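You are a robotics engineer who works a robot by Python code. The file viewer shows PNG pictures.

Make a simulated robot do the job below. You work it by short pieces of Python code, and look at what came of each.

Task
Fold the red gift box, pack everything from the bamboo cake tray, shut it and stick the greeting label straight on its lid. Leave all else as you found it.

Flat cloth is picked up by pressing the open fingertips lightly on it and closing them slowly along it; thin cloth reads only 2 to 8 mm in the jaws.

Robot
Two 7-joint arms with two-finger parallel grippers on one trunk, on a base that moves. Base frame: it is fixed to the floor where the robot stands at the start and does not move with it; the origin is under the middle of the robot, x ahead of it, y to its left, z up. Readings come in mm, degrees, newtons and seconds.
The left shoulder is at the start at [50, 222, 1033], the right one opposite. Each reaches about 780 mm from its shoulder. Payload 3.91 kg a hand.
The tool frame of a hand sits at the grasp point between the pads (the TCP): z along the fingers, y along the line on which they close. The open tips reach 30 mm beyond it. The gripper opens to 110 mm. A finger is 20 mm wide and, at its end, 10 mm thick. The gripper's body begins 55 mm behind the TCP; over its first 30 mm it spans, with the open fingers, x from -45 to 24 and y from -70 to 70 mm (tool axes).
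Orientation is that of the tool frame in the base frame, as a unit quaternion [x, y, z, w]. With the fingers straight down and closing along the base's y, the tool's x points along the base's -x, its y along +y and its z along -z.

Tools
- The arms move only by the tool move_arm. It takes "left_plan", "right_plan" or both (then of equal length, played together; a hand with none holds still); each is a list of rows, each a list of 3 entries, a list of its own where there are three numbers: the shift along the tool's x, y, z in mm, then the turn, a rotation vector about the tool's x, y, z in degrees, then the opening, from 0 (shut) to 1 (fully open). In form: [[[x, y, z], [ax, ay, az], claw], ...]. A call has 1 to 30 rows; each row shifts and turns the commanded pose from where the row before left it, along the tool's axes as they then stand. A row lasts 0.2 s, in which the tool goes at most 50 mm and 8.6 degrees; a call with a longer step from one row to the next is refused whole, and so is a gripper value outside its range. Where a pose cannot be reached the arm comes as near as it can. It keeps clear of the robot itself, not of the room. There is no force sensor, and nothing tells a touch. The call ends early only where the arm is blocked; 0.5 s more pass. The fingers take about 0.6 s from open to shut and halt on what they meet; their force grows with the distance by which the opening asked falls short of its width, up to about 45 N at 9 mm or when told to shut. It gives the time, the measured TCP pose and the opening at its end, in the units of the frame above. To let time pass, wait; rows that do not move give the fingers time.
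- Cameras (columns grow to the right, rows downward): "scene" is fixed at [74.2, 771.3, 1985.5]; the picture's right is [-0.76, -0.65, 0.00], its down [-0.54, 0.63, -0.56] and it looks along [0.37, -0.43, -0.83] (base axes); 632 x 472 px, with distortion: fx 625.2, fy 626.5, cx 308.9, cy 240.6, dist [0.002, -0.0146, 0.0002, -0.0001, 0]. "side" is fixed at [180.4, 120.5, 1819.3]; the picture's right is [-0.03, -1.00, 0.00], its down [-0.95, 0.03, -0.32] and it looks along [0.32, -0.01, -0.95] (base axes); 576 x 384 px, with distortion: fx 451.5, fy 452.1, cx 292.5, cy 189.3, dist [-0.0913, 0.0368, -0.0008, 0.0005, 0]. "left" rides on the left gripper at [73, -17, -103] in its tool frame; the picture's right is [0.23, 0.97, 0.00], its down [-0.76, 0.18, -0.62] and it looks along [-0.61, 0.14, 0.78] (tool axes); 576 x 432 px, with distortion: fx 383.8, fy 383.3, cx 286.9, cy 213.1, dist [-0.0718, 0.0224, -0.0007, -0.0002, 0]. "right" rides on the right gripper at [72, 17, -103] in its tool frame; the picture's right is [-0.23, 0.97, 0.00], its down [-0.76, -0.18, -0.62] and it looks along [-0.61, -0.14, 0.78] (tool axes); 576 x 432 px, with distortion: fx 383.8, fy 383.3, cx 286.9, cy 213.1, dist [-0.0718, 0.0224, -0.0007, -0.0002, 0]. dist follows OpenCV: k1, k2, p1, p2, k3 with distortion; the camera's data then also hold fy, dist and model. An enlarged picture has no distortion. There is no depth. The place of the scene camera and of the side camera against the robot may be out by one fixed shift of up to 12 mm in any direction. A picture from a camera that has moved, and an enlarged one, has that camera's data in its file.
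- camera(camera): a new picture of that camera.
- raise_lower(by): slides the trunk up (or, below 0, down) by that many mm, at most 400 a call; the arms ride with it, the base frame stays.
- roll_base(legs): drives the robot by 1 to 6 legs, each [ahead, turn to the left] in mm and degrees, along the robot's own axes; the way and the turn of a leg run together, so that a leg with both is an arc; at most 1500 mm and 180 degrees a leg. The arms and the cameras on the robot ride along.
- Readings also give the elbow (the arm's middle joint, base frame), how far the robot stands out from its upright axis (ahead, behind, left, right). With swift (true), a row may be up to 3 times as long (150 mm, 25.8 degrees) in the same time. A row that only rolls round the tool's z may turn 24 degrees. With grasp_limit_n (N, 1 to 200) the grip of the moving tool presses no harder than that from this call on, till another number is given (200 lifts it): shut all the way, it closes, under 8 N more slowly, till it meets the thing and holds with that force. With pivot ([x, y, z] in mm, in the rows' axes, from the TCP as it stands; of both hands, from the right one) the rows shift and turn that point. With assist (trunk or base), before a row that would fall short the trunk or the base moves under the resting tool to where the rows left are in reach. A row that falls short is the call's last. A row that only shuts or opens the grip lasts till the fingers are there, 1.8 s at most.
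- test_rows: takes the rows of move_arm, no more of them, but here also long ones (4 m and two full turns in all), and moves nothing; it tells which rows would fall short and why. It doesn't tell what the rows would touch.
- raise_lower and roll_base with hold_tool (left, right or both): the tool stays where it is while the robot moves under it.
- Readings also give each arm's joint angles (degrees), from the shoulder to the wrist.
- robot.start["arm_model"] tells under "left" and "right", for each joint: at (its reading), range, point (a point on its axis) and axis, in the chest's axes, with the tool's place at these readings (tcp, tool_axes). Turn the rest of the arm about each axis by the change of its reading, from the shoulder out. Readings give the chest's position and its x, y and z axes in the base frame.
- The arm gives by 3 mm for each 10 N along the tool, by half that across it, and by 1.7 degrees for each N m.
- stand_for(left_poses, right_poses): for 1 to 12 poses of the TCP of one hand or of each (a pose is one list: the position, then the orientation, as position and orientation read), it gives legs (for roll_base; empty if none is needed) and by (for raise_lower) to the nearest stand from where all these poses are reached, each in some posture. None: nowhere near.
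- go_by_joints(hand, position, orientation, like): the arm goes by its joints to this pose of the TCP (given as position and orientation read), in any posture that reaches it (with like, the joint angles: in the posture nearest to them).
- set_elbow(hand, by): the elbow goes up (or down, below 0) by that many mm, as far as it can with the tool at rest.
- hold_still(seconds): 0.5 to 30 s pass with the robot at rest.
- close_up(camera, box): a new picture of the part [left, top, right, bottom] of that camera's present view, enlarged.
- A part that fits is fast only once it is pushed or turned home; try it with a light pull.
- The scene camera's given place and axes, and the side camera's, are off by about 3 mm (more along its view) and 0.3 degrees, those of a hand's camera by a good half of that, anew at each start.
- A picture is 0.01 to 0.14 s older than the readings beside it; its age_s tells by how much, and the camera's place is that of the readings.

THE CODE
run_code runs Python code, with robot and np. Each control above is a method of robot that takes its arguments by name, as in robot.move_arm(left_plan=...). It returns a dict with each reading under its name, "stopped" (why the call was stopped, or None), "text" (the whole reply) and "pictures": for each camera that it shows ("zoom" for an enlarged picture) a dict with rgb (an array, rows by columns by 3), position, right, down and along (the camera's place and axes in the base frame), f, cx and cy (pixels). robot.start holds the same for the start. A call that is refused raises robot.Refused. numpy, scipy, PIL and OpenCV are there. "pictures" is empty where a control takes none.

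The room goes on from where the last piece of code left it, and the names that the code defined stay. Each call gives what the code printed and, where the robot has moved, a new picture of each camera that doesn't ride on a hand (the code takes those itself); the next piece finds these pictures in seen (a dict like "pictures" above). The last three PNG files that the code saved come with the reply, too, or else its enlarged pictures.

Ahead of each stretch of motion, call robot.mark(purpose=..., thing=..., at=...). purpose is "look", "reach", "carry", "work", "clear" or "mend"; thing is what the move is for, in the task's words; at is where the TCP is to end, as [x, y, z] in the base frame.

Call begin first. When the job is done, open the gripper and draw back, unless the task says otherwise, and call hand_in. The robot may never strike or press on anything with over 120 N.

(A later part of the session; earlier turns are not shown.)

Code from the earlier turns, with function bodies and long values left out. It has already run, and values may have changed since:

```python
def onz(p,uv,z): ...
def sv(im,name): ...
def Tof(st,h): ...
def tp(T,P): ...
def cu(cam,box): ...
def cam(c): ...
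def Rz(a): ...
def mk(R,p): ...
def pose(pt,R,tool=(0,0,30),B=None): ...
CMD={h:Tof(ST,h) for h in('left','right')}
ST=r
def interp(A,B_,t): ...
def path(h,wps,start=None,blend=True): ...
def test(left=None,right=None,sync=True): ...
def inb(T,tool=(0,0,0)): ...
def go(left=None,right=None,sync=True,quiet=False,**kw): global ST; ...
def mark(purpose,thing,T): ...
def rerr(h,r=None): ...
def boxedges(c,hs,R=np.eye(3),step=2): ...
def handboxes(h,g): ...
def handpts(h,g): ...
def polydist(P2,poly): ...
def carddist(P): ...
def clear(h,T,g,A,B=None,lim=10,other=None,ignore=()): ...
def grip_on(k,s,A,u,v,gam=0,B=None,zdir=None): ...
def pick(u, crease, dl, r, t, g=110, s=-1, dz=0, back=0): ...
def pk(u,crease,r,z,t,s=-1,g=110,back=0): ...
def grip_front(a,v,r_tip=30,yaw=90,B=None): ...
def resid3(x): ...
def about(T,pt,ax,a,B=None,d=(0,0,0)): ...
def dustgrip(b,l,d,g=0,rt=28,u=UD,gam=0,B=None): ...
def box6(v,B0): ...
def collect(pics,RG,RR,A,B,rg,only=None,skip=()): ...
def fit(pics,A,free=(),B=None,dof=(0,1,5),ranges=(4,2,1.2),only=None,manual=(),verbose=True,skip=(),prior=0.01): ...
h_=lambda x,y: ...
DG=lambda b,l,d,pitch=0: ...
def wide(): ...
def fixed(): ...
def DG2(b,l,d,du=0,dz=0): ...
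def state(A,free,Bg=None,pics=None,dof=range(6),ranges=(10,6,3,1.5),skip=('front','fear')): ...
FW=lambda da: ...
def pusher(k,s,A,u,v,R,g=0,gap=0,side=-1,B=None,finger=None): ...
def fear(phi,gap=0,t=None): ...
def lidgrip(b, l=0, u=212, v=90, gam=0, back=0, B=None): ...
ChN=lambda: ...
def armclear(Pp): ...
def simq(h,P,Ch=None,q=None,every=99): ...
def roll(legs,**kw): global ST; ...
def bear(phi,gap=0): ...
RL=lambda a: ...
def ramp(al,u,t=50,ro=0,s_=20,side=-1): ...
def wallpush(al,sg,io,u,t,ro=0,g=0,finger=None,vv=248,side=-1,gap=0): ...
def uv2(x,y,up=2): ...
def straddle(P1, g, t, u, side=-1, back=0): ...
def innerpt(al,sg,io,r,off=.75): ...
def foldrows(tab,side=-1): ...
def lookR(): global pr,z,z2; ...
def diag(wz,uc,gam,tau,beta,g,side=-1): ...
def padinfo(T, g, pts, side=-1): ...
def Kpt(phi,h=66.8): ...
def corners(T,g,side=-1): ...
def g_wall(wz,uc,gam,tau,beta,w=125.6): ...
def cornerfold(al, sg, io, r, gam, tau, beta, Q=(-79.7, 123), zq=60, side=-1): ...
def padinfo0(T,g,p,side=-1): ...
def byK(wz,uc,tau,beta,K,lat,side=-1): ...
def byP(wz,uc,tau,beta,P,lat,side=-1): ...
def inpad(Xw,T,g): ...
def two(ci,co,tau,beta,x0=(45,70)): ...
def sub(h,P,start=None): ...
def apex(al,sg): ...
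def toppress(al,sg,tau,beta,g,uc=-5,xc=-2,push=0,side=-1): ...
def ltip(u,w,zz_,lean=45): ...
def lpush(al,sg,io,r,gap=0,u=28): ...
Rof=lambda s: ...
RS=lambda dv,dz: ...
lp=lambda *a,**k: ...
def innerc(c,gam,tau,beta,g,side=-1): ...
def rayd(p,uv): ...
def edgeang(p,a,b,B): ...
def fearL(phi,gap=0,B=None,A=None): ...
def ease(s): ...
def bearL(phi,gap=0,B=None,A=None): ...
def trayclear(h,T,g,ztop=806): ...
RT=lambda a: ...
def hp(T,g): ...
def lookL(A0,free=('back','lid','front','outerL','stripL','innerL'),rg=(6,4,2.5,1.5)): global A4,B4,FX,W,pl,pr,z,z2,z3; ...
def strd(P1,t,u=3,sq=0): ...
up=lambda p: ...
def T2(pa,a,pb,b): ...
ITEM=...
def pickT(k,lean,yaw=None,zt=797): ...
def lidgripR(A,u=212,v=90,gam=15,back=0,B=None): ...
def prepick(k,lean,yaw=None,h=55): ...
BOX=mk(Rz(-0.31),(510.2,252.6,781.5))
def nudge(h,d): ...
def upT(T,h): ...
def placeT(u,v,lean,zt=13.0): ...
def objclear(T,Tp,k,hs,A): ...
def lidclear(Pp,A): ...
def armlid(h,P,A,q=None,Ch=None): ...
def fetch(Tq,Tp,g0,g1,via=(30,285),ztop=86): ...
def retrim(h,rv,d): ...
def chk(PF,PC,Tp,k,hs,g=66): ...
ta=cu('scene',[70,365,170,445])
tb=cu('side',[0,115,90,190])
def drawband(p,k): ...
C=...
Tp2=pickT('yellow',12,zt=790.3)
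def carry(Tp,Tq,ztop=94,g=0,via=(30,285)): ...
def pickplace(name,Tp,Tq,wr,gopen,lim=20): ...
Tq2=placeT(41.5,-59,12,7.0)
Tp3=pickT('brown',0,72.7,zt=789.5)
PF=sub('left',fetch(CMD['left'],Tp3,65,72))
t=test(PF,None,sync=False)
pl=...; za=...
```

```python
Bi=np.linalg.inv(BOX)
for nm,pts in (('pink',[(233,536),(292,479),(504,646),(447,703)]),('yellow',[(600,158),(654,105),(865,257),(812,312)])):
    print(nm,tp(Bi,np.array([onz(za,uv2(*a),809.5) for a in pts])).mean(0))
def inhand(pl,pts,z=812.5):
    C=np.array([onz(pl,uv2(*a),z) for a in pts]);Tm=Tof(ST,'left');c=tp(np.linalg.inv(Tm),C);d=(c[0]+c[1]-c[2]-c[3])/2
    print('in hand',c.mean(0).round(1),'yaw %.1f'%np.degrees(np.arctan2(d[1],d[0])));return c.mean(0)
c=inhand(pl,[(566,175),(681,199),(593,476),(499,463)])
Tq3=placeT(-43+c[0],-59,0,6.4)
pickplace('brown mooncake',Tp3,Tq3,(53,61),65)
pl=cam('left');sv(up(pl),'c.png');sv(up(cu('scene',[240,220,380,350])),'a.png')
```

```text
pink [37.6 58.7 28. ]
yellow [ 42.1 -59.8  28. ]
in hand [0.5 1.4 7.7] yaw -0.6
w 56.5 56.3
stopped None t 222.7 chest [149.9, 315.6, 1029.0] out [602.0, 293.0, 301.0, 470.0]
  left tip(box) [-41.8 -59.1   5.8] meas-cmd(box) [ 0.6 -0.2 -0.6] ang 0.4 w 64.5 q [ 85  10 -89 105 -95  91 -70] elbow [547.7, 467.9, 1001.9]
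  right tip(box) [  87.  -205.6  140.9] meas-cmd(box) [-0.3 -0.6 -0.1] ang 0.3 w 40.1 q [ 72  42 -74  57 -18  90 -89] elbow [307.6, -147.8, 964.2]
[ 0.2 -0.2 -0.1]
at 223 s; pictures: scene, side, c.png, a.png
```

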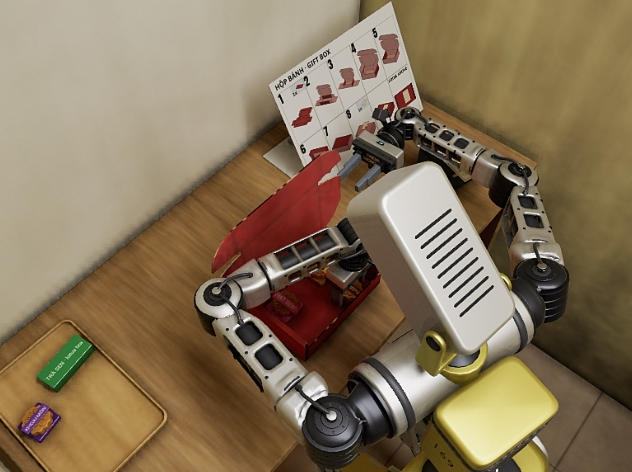

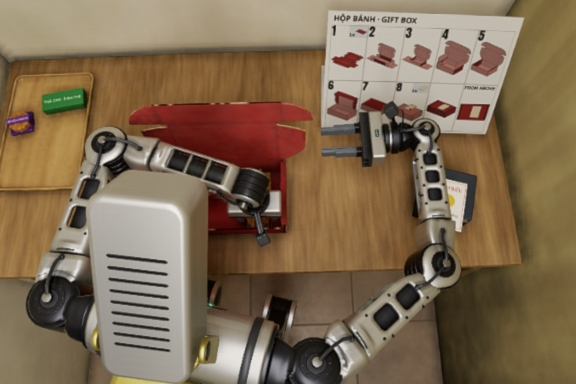

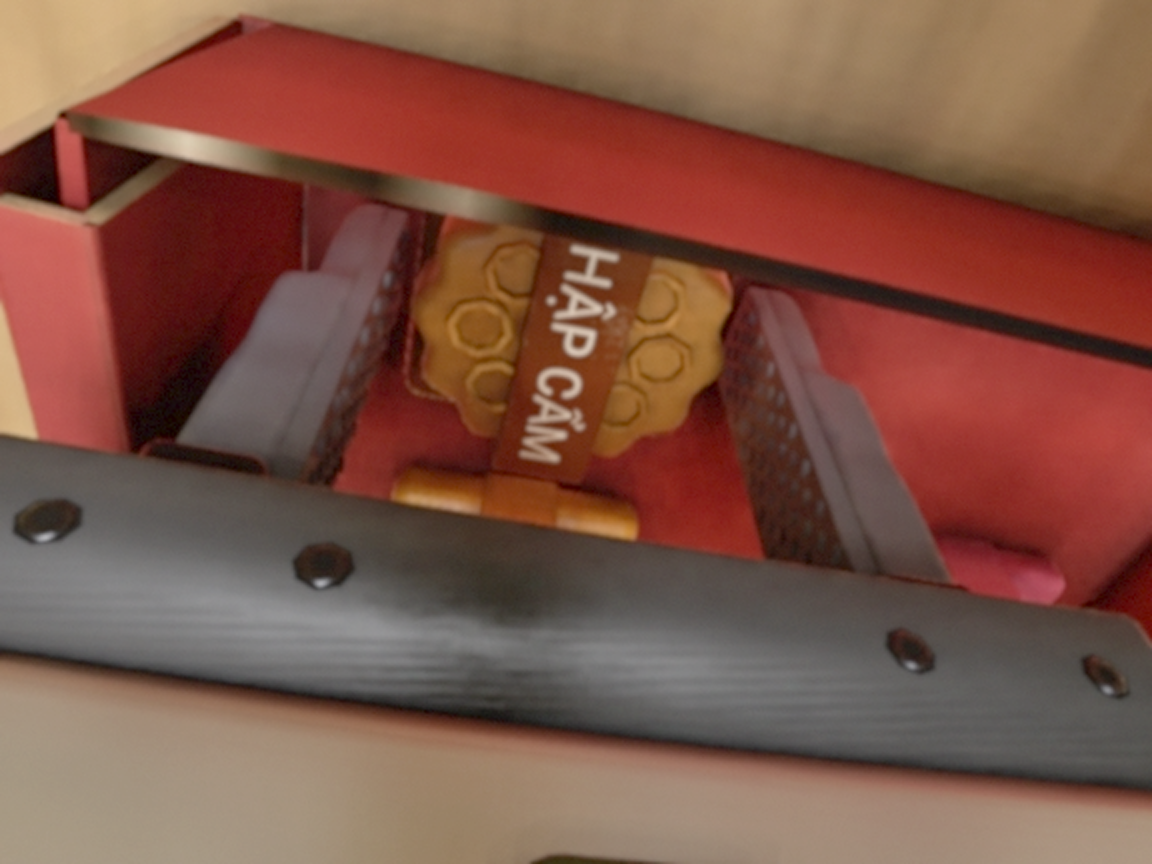

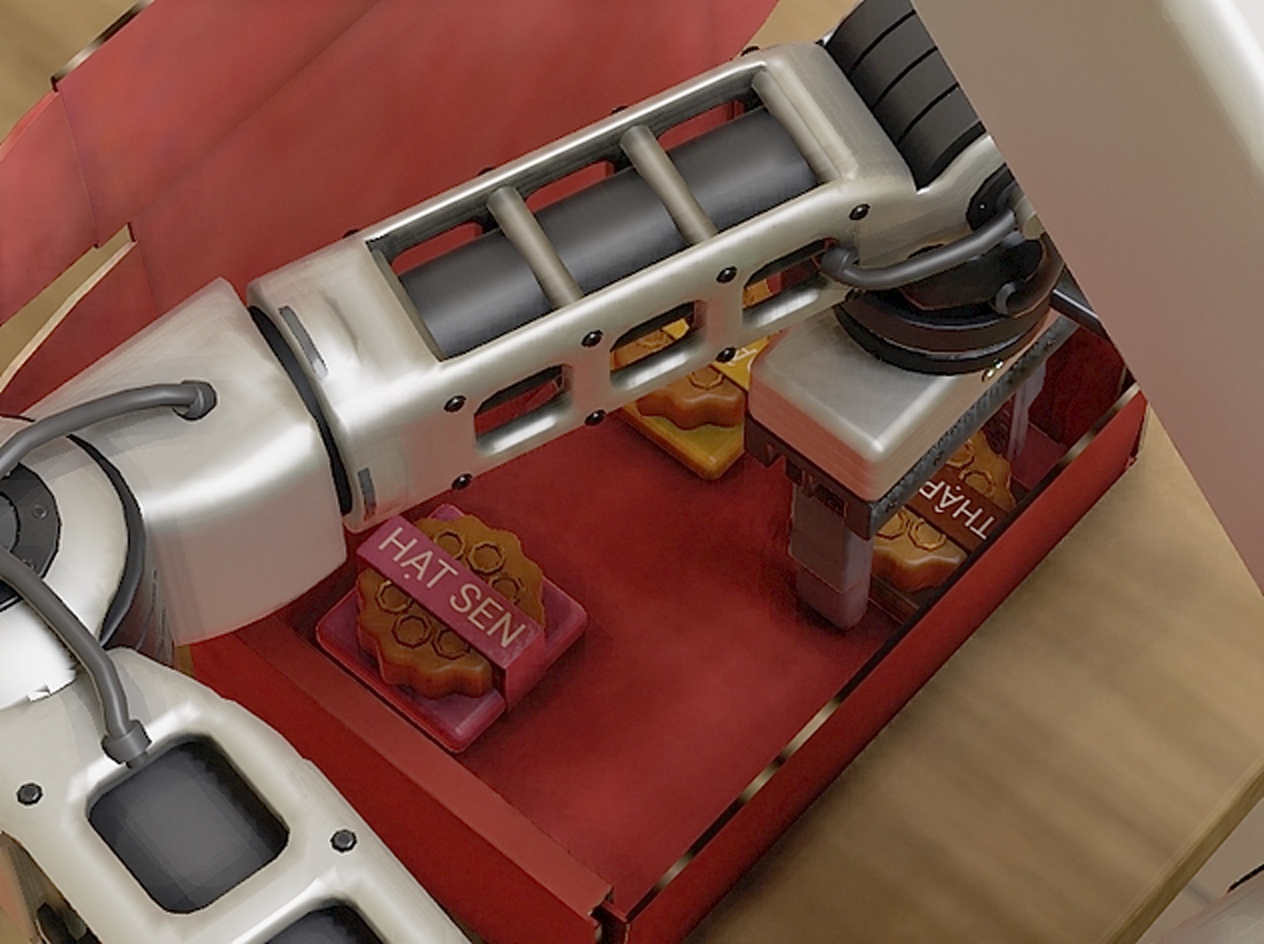

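```python
Tp4=pickT('purple',0,101.0,zt=789.5);PF=sub('left',fetch(CMD['left'],Tp4,65,72));Tq4=placeT(-43.5,60,0,6.4)
chk(PF,carry(Tp4,Tq4),Tp4,'purple',(29.5,29.5,13.3))
# fingers and body against the tea box
(x,y),yw=ITEM['tea'];Ot=np.linalg.inv(mk(Rz(yw),(x,y,798)))
print('tea',min(np.linalg.norm(np.maximum(np.abs(tp(Ot@T,np.vstack(list(handpts('left',g).values()))))-(54.5,23,12),0),axis=1).min() for T,g in PF).round(1))
t=test(PF,None,sync=False)
if 'every row is in reach' in t:
    mark('reach','purple mooncake',Tp4)
    go(PF,None,sync=False);print(rerr('left'))
    pl=cam('left');sv(up(pl),'c.png')
    za=cu('scene',[250,245,380,345]);sv(up(za),'a.png')
```

```text
f 0 {'fin-1>stripR': 7.9, 'fin-1>innerR': 7.2}
f 22 {'tip+1>table': 8.0, 'tip-1>table': 8.0}
c 17 10.0 {}
c 18 7.3 {'fin+1>stripL': 6.5, 'fin+1>innerL': 5.8}
c 19 4.6 {'fin+1>stripL': 6.8, 'fin+1>innerL': 4.9}
c 20 3.9 {'fin+1>stripL': 6.5, 'fin+1>innerL': 4.7}
c 21 3.1 {'tip+1>table': 6.4, 'tip-1>table': 6.4, 'tip+1>baseL': 4.9, 'tip-1>baseL': 4.9, 'fin+1>stripL': 6.4, 'fin+1>innerL': 4.5}
arm-lid 8 at 0, max j4 139
   left 0 [ 87  10 -86 106 -92  94 -69] err 0 0 elbow [ 551.  470. 1016.]
   left 7 [ 90  57 -75 136 -79 100 -55] err 0 0 elbow [ 493.  698. 1035.]
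   left 14 [ 85  90 -77 105 -88  98 -77] err 0 0 elbow [ 356.  798. 1032.]
   left 21 [ 82  67 -78  41 -96  91 -90] err 0 0 elbow [ 456.  738. 1014.]
   left 28 [ 84  86 -76  92 -90  98 -79] err 0 0 elbow [ 372.  792. 1030.]
   left 35 [ 89  69 -72 139 -77 102 -63] err 0 0 elbow [ 447.  747. 1034.]
   left 42 [ 82  33 -84 128 -94  95 -71] err 0 0 elbow [544. 590. 996.]
   left 44 [ 81  33 -86 128 -96  94 -71] err 0 0 elbow [543. 591. 989.]
   arm clearance {}
23 rows: every row is in reach 45 rows: every row is in reach
tea 37.1
stopped None t 227.7 chest [148.7, 315.1, 1033.9] out [603.0, 293.0, 680.0, 470.0]
  left tip(box) [224.5 560.7  10.2] meas-cmd(box) [1.9 1.  2.2] ang 0.3 w 72.5 q [ 79  66 -74  40 -98  90 -90] elbow [457.8, 736.5, 1012.3]
  right tip(box) [  87.1 -205.6  141. ] meas-cmd(box) [-0.2 -0.6  0. ] ang 0.2 w 40.1 q [ 72  41 -74  57 -18  90 -90] elbow [308.1, -146.4, 966.5]
[ 0.1 -0.2  0.1]
at 228 s; pictures: scene, side, c.png, a.png
```

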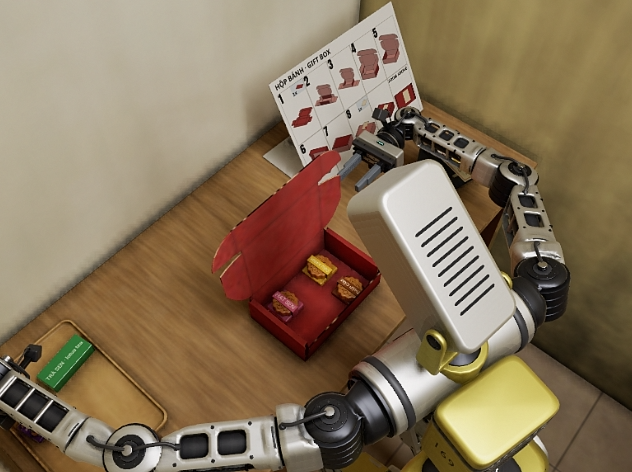

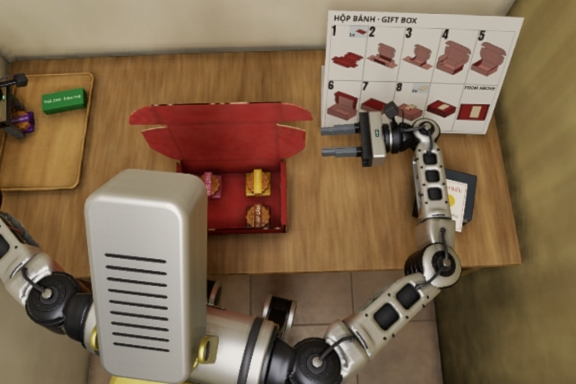

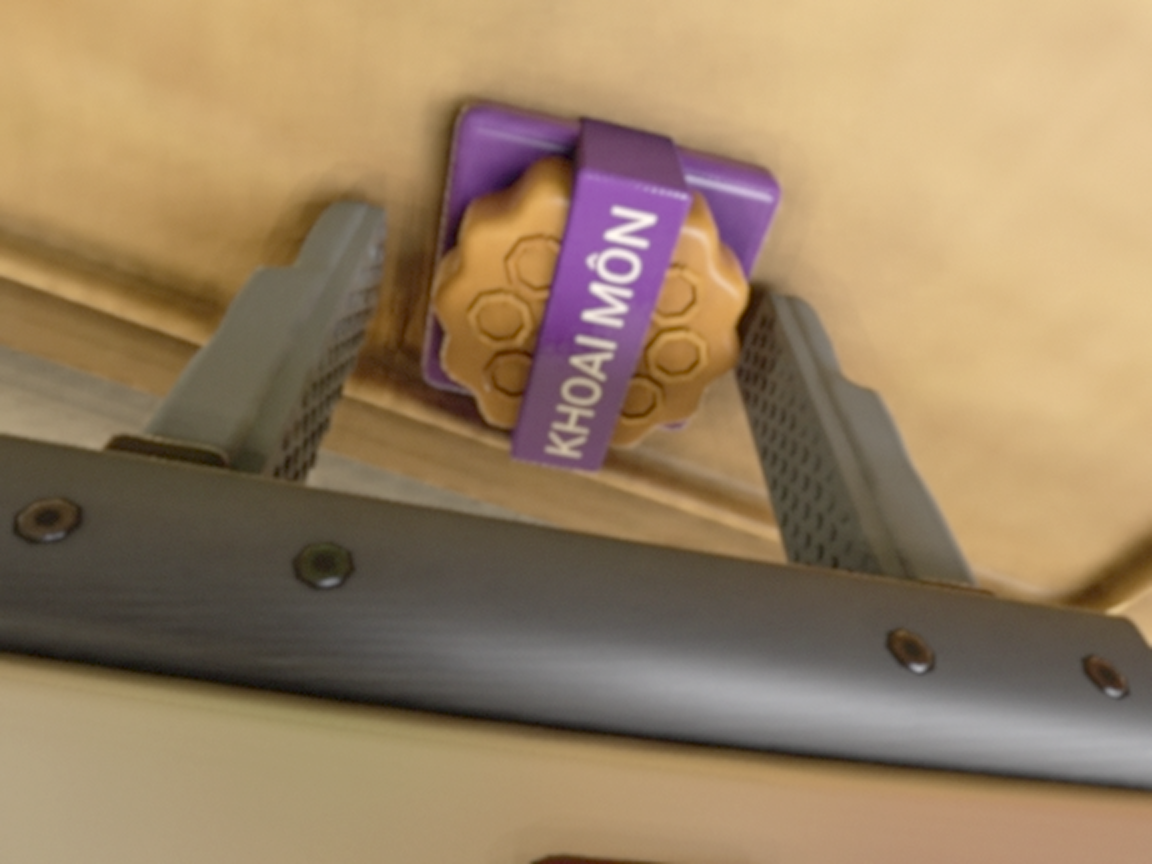

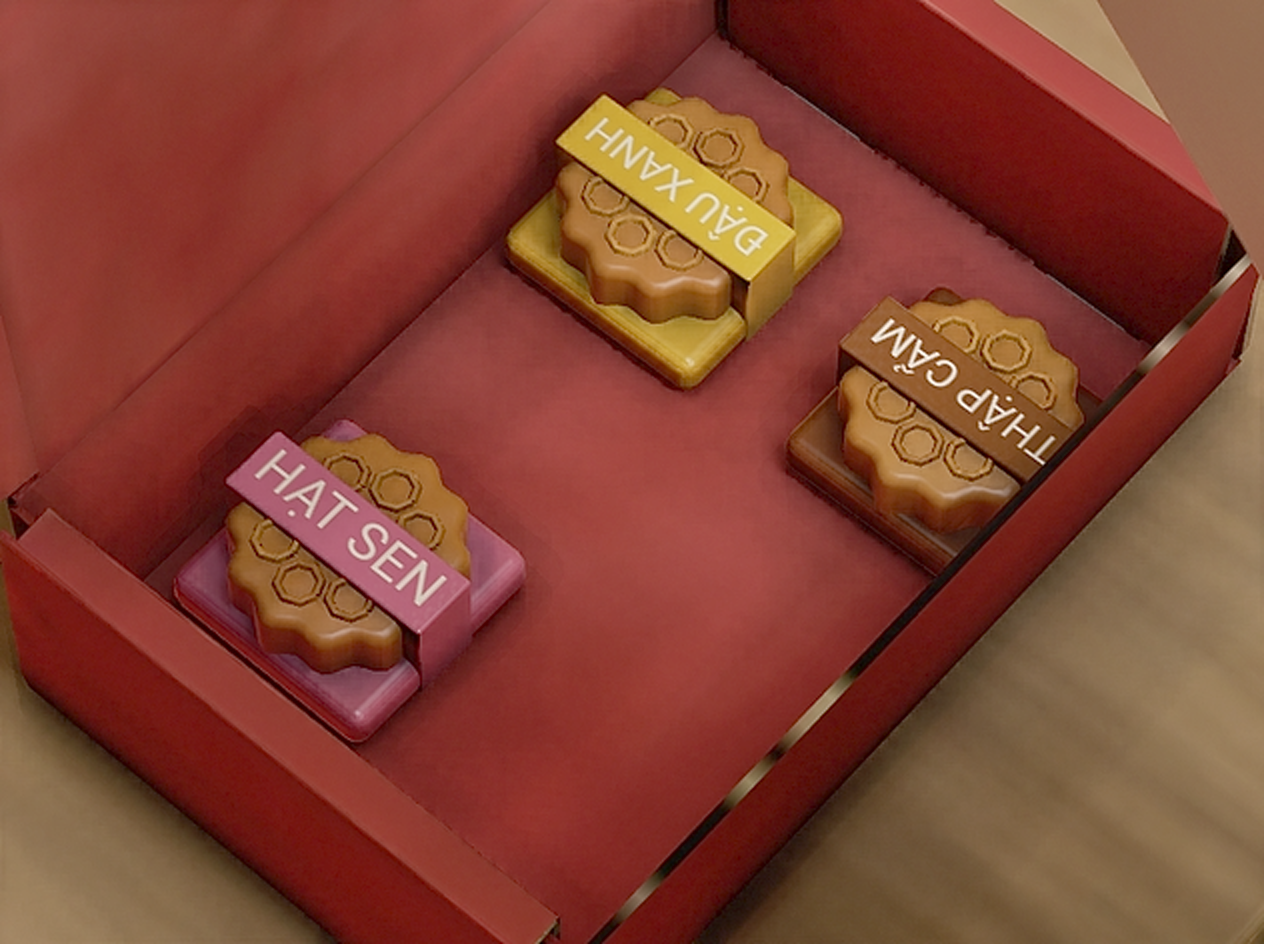

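```python
c=inhand(pl,[(577,172),(691,197),(599,470),(511,457)])
Tp4=CMD['left']@mk(np.eye(3),(0,1.5,1.5))
def pickplace(name,Tp,Tq,wr,gopen,lim=20,pre=None):
    mark('reach',name,Tp)
    go(([(Tp,pre)] if pre else [])+[(Tp,0)],None,sync=False,quiet=True,grasp_limit_n=lim);w0=ST['left_width']
    if not wr[0]<w0<wr[1]: print('bad grip',w0);return False
    PC=carry(Tp,Tq);mark('carry',name,Tq)
    go(PC[:2],None,sync=False,quiet=True);w1=ST['left_width'];print('w',w0,w1)
    if abs(w1-w0)>1.2: print('width changed');return False
    go(PC[2:]+[(Tq,gopen)],None,sync=False);print(rerr('left'));return True
Tq4=placeT(-44.3+c[0],60,0,6.6)
pickplace('purple mooncake',Tp4,Tq4,(53,61),65,pre=68)
pl=cam('left');sv(up(pl),'c.png')
ta=cu('scene',[25,325,115,400]);tb=cu('side',[25,70,105,130]);sv(up(ta),'a.png');sv(up(tb),'b.png')
```

```text
in hand [0.3 3.7 9.2] yaw -0.4
w 56.7 56.1
stopped None t 235.0 chest [148.6, 315.9, 1028.5] out [602.0, 293.0, 426.0, 470.0]
  left tip(box) [-43.6  60.5   5.2] meas-cmd(box) [ 0.1  0.4 -1.4] ang 0.4 w 64.8 q [ 82  33 -87 128 -96  94 -71] elbow [542.3, 591.6, 991.5]
  right tip(box) [  86.9 -205.6  140.9] meas-cmd(box) [-0.3 -0.6 -0.1] ang 0.0 w 40.1 q [ 73  42 -75  57 -18  90 -89] elbow [309.6, -148.0, 963.7]
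[ 0.2 -0.3  0.1]
at 235 s; pictures: scene, side, c.png, a.png, b.png
```

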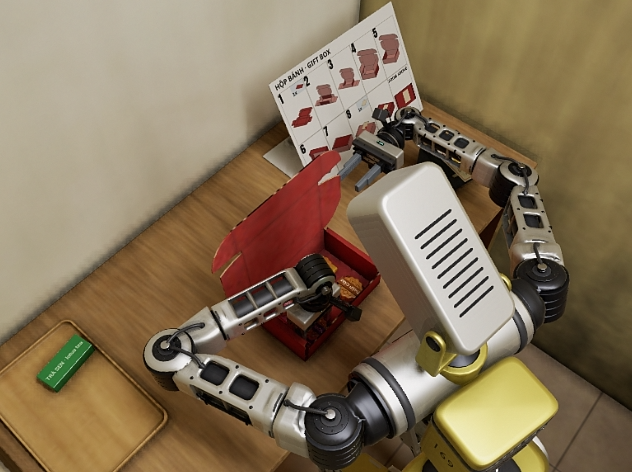

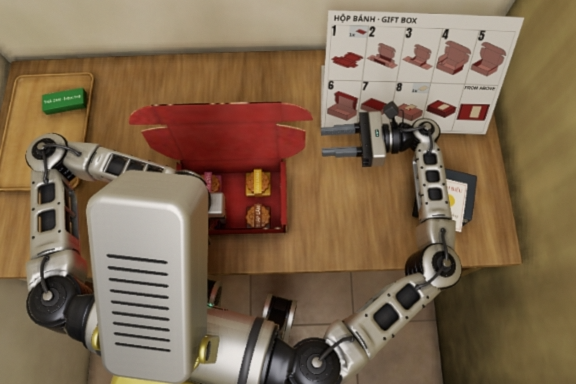

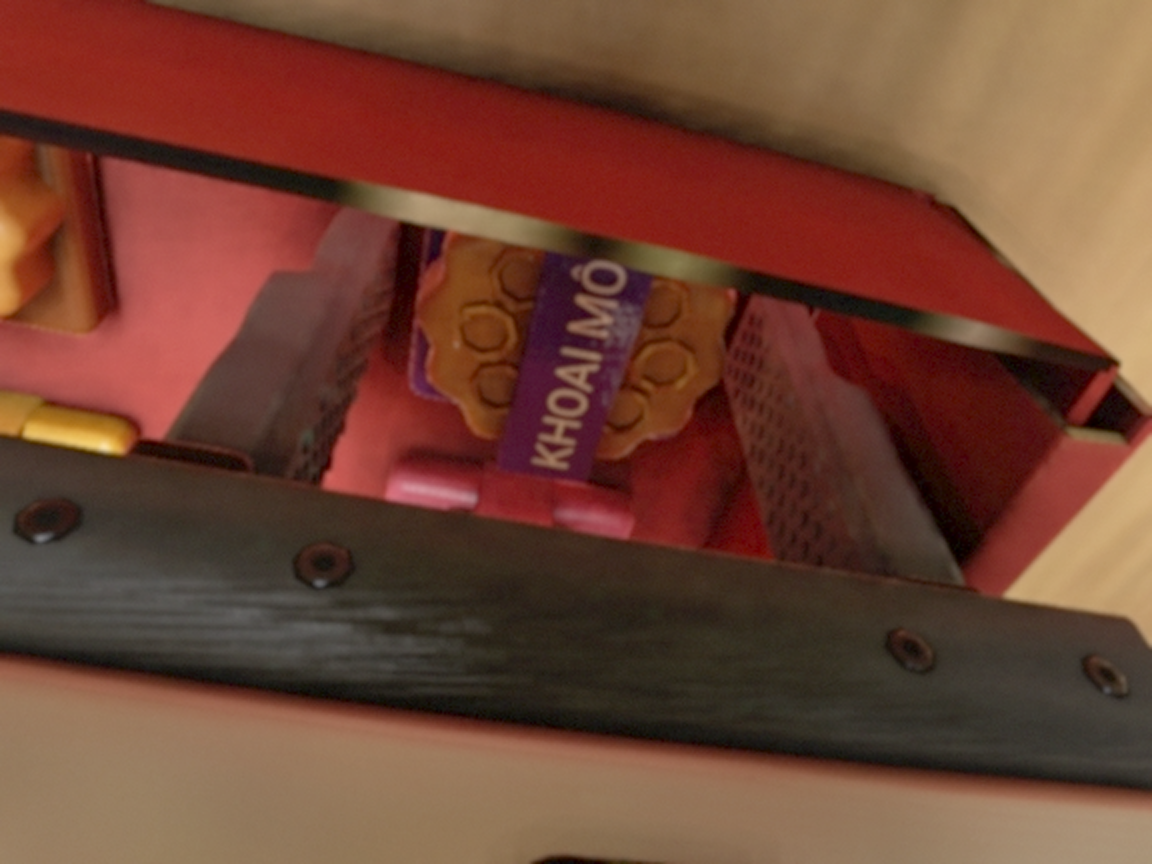

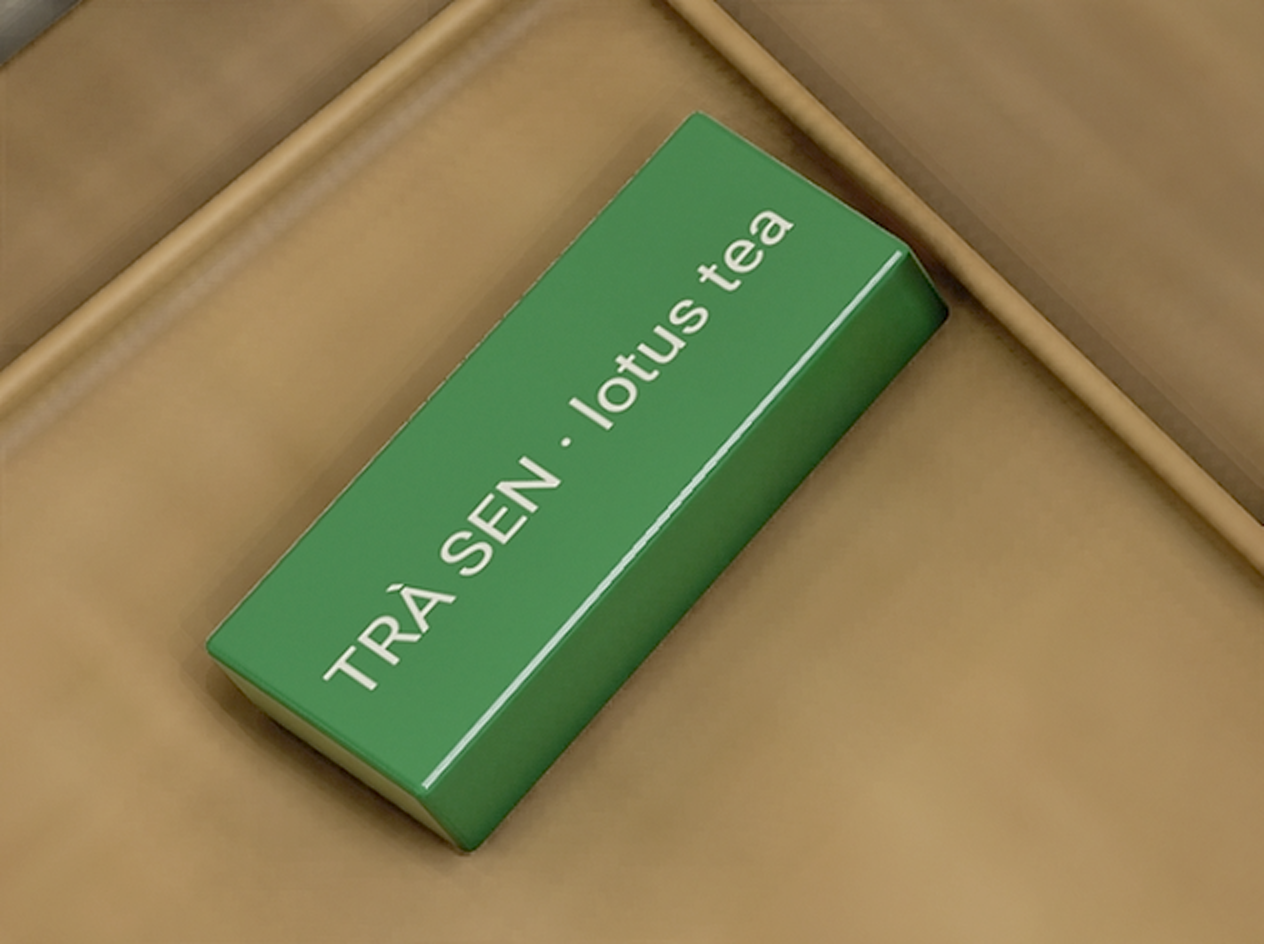

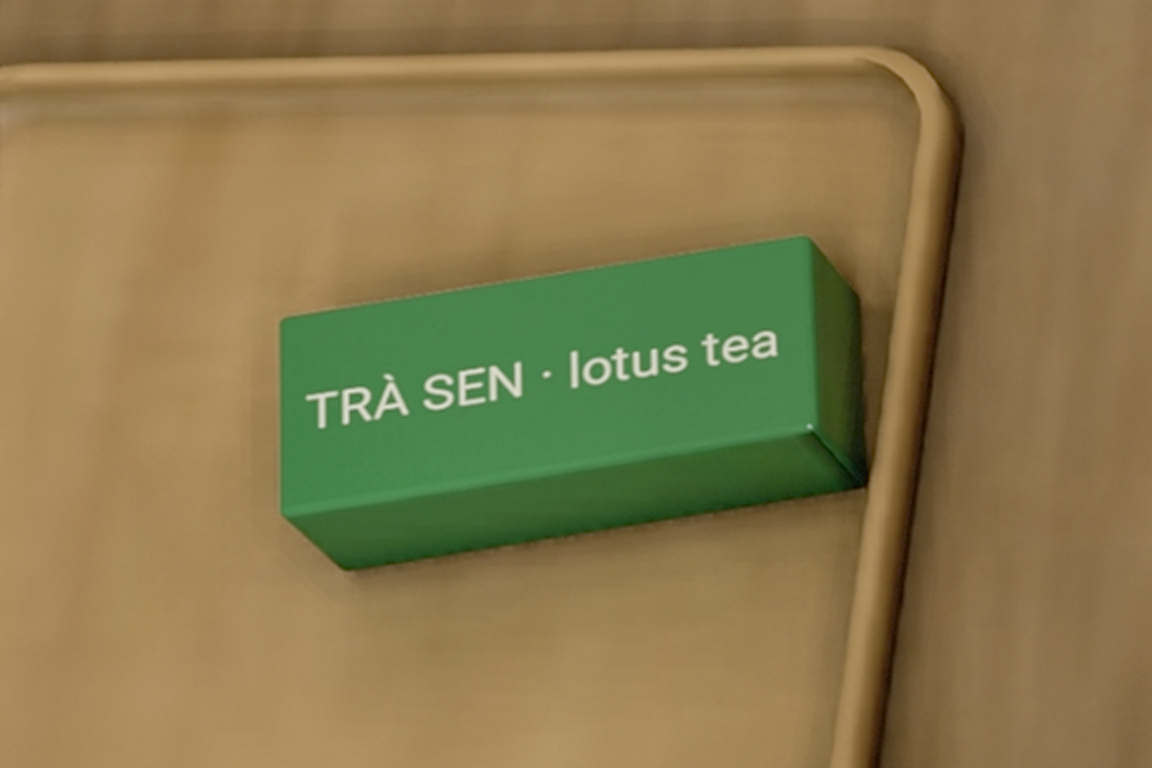

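```python
Tp5=pickT('tea',0,99.0,zt=795.5);PF=sub('left',fetch(CMD['left'],Tp5,65,60));Tq5=placeT(-2.5,0,0,12.6)
chk(PF,carry(Tp5,Tq5,ztop=99,via=(10,285)),Tp5,'tea',(54.5,23,12),g=52)
t=test(PF,None,sync=False)
if 'every row is in reach' in t:
    mark('reach','tea box',Tp5)
    go(PF,None,sync=False);print(rerr('left'))
    pl=cam('left');sv(up(pl),'c.png')
    za=cu('scene',[250,245,380,345]);sv(up(za),'a.png')
```

```text
f 0 {'fin+1>stripL': 7.0, 'fin+1>innerL': 5.9}
arm-lid 25 at 38, max j4 139
   left 0 [ 85  33 -83 128 -91  96 -71] err 0 0 elbow [ 544.  590. 1008.]
   left 7 [ 89  80 -73 138 -79 100 -66] err 0 0 elbow [ 401.  777. 1032.]
   left 14 [ 86  67 -77  70 -95  99 -74] err 0 0 elbow [ 456.  738. 1025.]
   left 21 [ 87  52 -78  37 -99  94 -81] err 0 0 elbow [ 505.  680. 1021.]
   left 28 [ 87  82 -73 122 -83 102 -71] err 0 0 elbow [ 390.  783. 1031.]
   left 35 [ 91  30 -76 116 -83 102 -72] err 0 0 elbow [ 548.  576. 1037.]
   left 41 [ 83  23 -85 111 -96  94 -78] err 0 0 elbow [551. 537. 994.]
   arm clearance {}
20 rows: every row is in reach 42 rows: every row is in reach
stopped None t 239.4 chest [150.1, 316.2, 1032.5] out [603.0, 293.0, 590.0, 470.0]
  left tip(box) [280.  451.   14.7] meas-cmd(box) [-0.2  0.2  0.7] ang 0.3 w 60.9 q [  82   52  -75   37 -100   91  -82] elbow [505.5, 683.2, 1010.7]
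  right tip(box) [  87.1 -205.6  141. ] meas-cmd(box) [-0.3 -0.6  0. ] ang 0.4 w 40.1 q [ 72  41 -75  57 -18  90 -90] elbow [309.8, -146.1, 965.9]
[ 0.  -0.3  0.1]
at 239 s; pictures: scene, side, c.png, a.png
```

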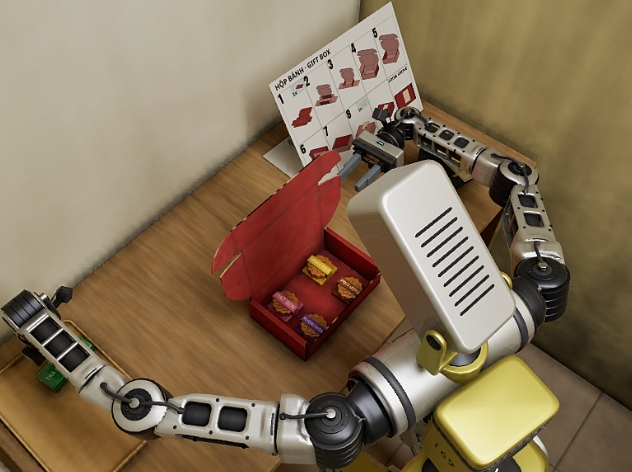

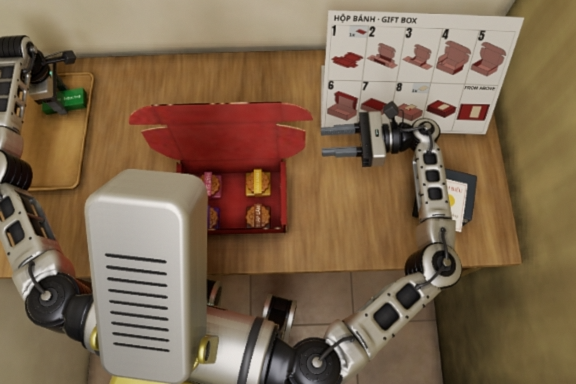

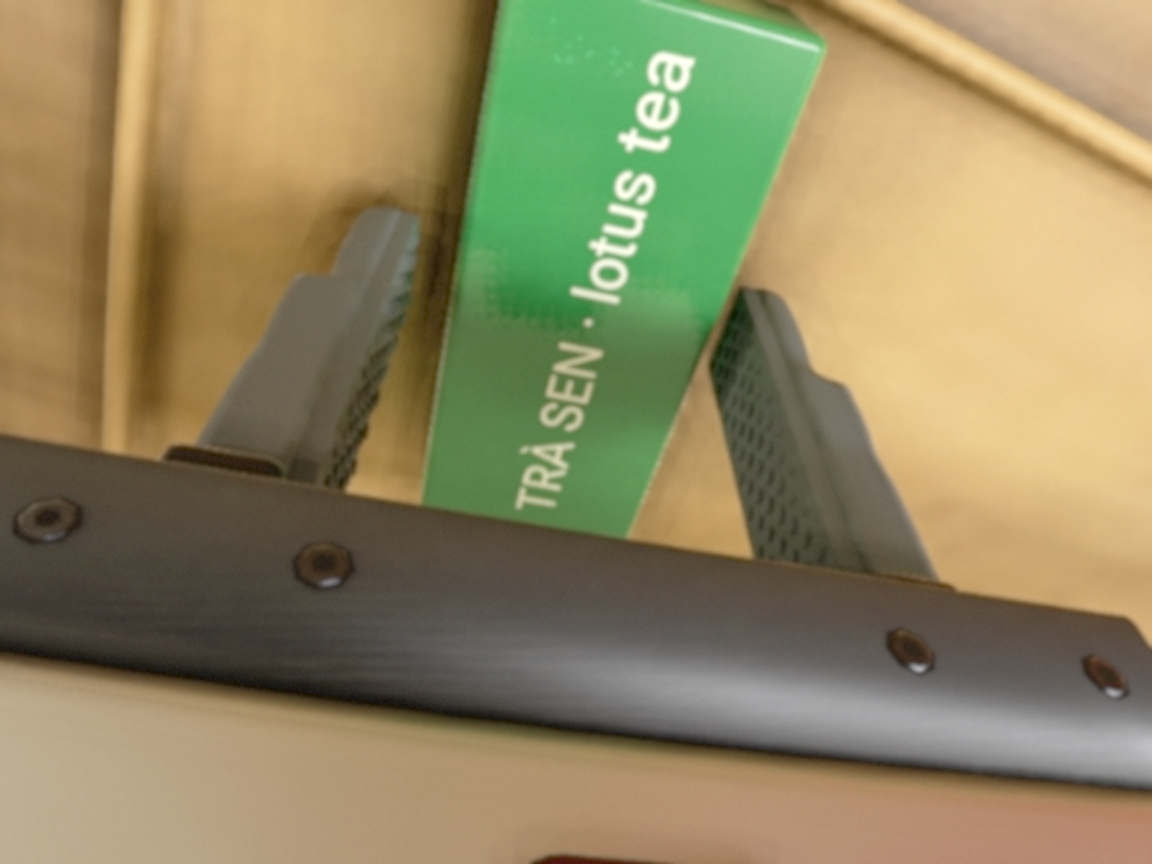

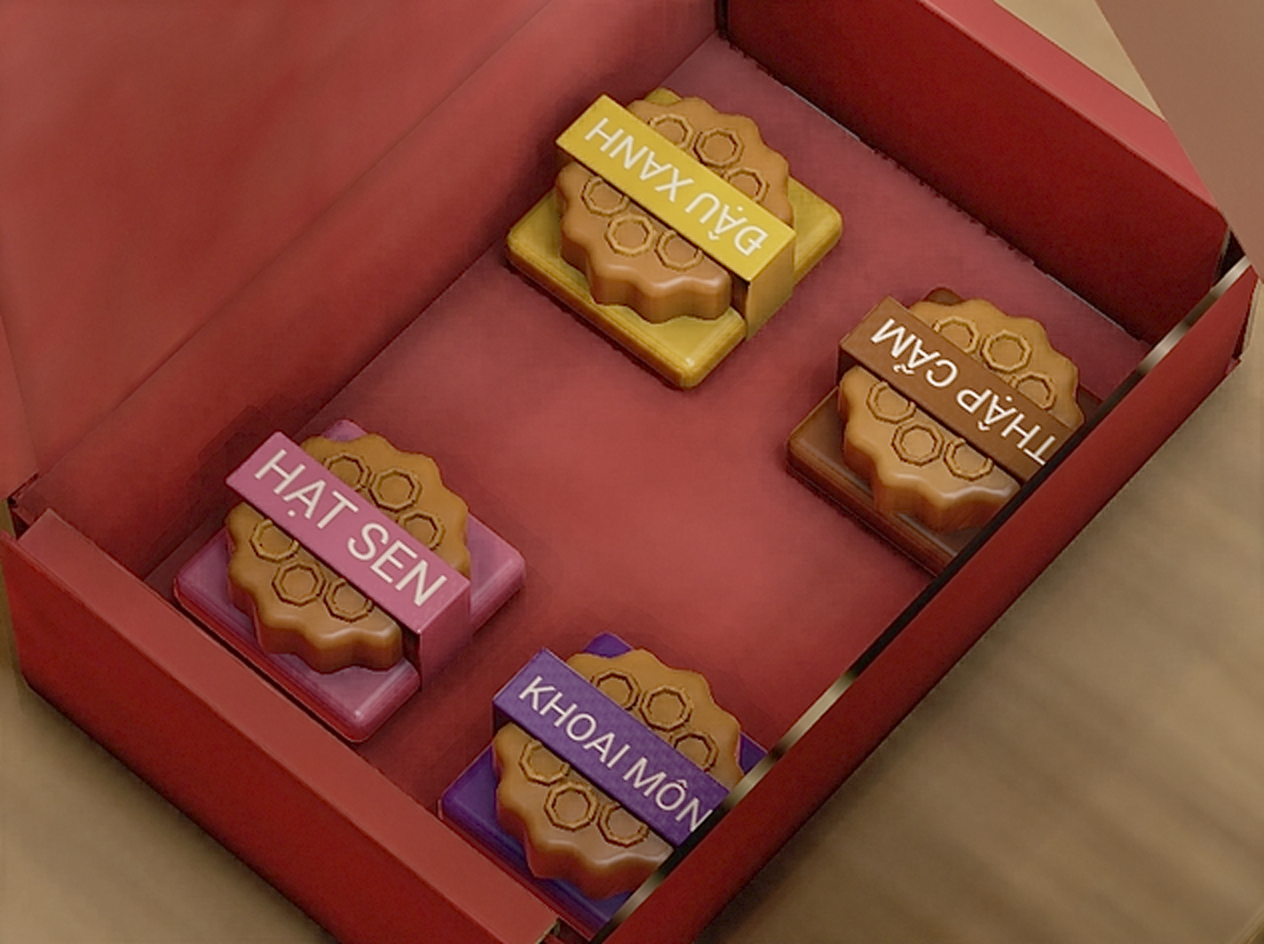

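```python
for nm,pts in (('purple back',[(492,695),(543,649)]),('brown back',[(838,343),(890,295)]),('pink front',[(417,632),(470,580)]),('yellow front',[(748,280),(795,230)])):
    print(nm,tp(Bi,np.array([onz(za,uv2(*a),809.5) for a in pts])).mean(0))
mark('reach','tea box',Tp5)
go([(Tp5,0)],None,sync=False,quiet=True,grasp_limit_n=15);w0=ST['left_width'];print(w0)
if 41<w0<48:
    Tq5=placeT(-2.5,0,0,12.8);PC=carry(Tp5,Tq5,ztop=99,via=(10,285));mark('carry','tea box',Tq5)
    go(PC[:2],None,sync=False,quiet=True);w1=ST['left_width'];print(w1)
    if abs(w1-w0)<1.2:
        k=max(i for i,(T,g) in enumerate(PC) if inb(T,(0,0,30))[2]>45)
        go(PC[2:k+1]+[(upT(Tq5,28),0)],None,sync=False);print(rerr('left'))
pl=cam('left');sv(up(pl),'c.png');sv(up(cu('scene',[250,245,380,345])),'a.png')
```

```text
purple back [-14.9  60.   28. ]
brown back [-14.5 -61.3  28. ]
pink front [ 8.5 58.5 28. ]
yellow front [ 12.8 -60.5  28. ]
47.1
46.8
stopped None t 245.4 chest [149.0, 315.7, 1029.4] out [602.0, 293.0, 374.0, 470.0]
  left tip(box) [-2.4  0.2 41.5] meas-cmd(box) [-0.1  0.2  0.7] ang 0.4 w 46.8 q [ 89  23 -86 111 -90  94 -77] elbow [552.1, 539.4, 1028.5]
  right tip(box) [  87.1 -205.5  141.1] meas-cmd(box) [-0.2 -0.5  0.1] ang 0.3 w 40.1 q [ 72  41 -73  57 -19  90 -89] elbow [307.5, -147.7, 965.6]
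[-0.  -0.3  0.1]
at 245 s; pictures: scene, side, c.png, a.png
```

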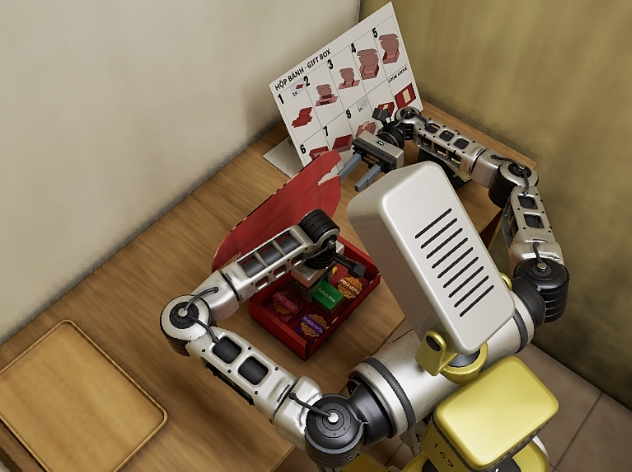

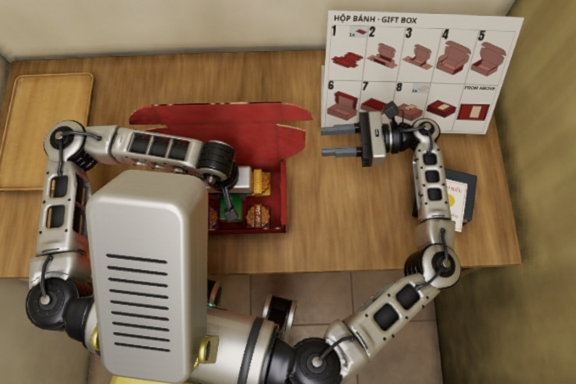

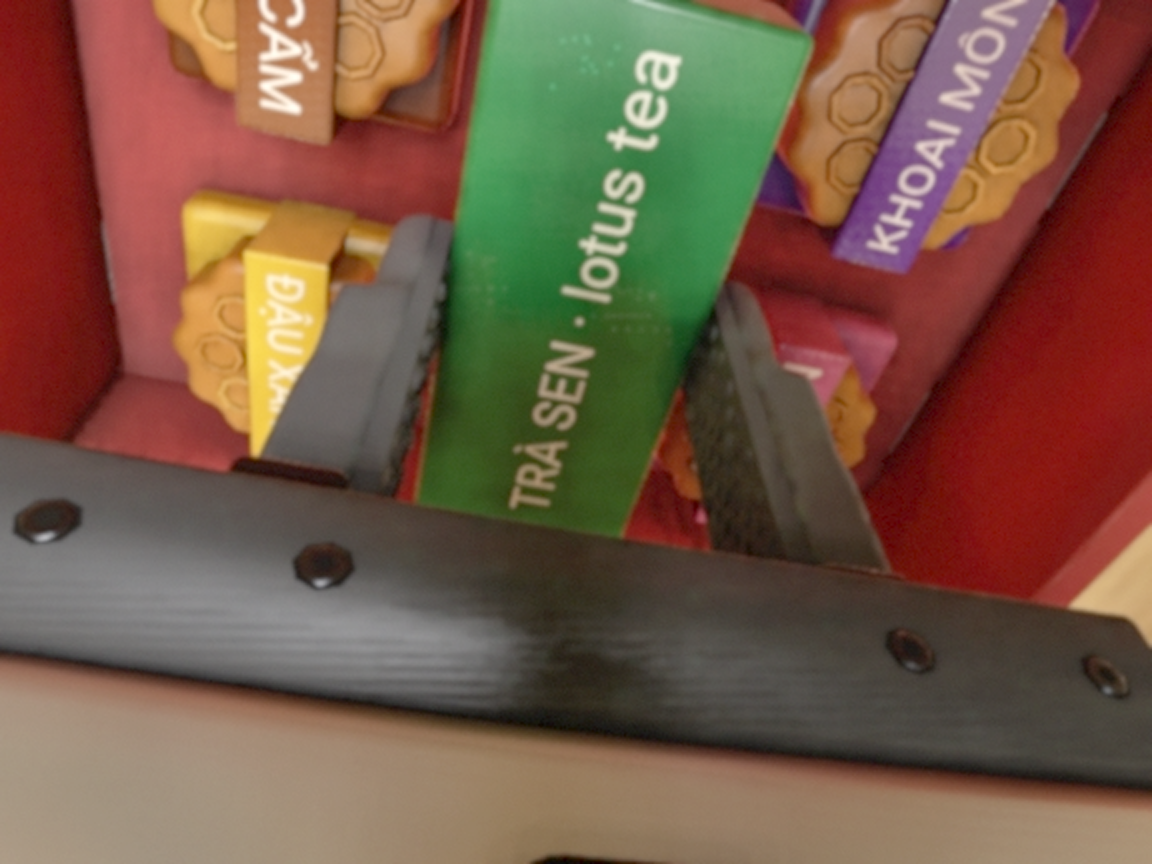

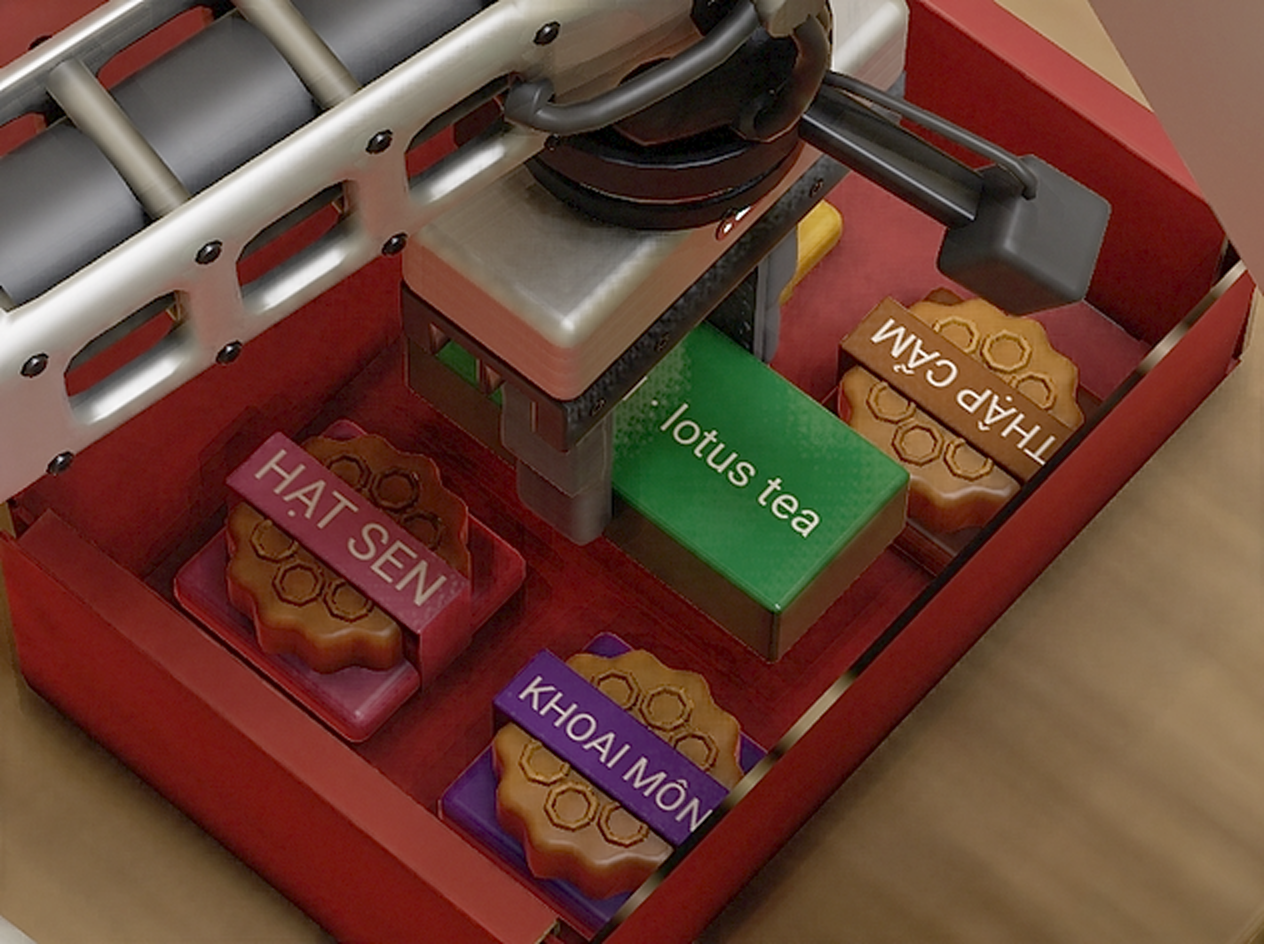

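```python
Tq5=placeT(-2.8,-.8,0,12.2)
mark('carry','tea box',Tq5)
go([(upT(Tq5,15),0),(upT(Tq5,6),0),(Tq5,0),(Tq5,53)],None,sync=False);print(rerr('left'))
pl=cam('left');sv(up(pl),'c.png');sv(up(cu('scene',[250,245,380,345])),'a.png')
```

```text
stopped None t 246.5 chest [148.8, 315.6, 1029.5] out [602.0, 293.0, 372.0, 470.0]
  left tip(box) [-2.1 -1.5 13.2] meas-cmd(box) [ 0.5 -0.7  1. ] ang 0.4 w 52.9 q [ 86  23 -89 111 -94  91 -77] elbow [552.0, 535.1, 1010.5]
  right tip(box) [  86.9 -205.6  141. ] meas-cmd(box) [-0.4 -0.6  0. ] ang 0.3 w 40.1 q [ 72  41 -73  57 -19  90 -89] elbow [307.5, -147.7, 965.6]
[-0.  -0.3  0.2]
at 247 s; pictures: scene, side, c.png, a.png
```

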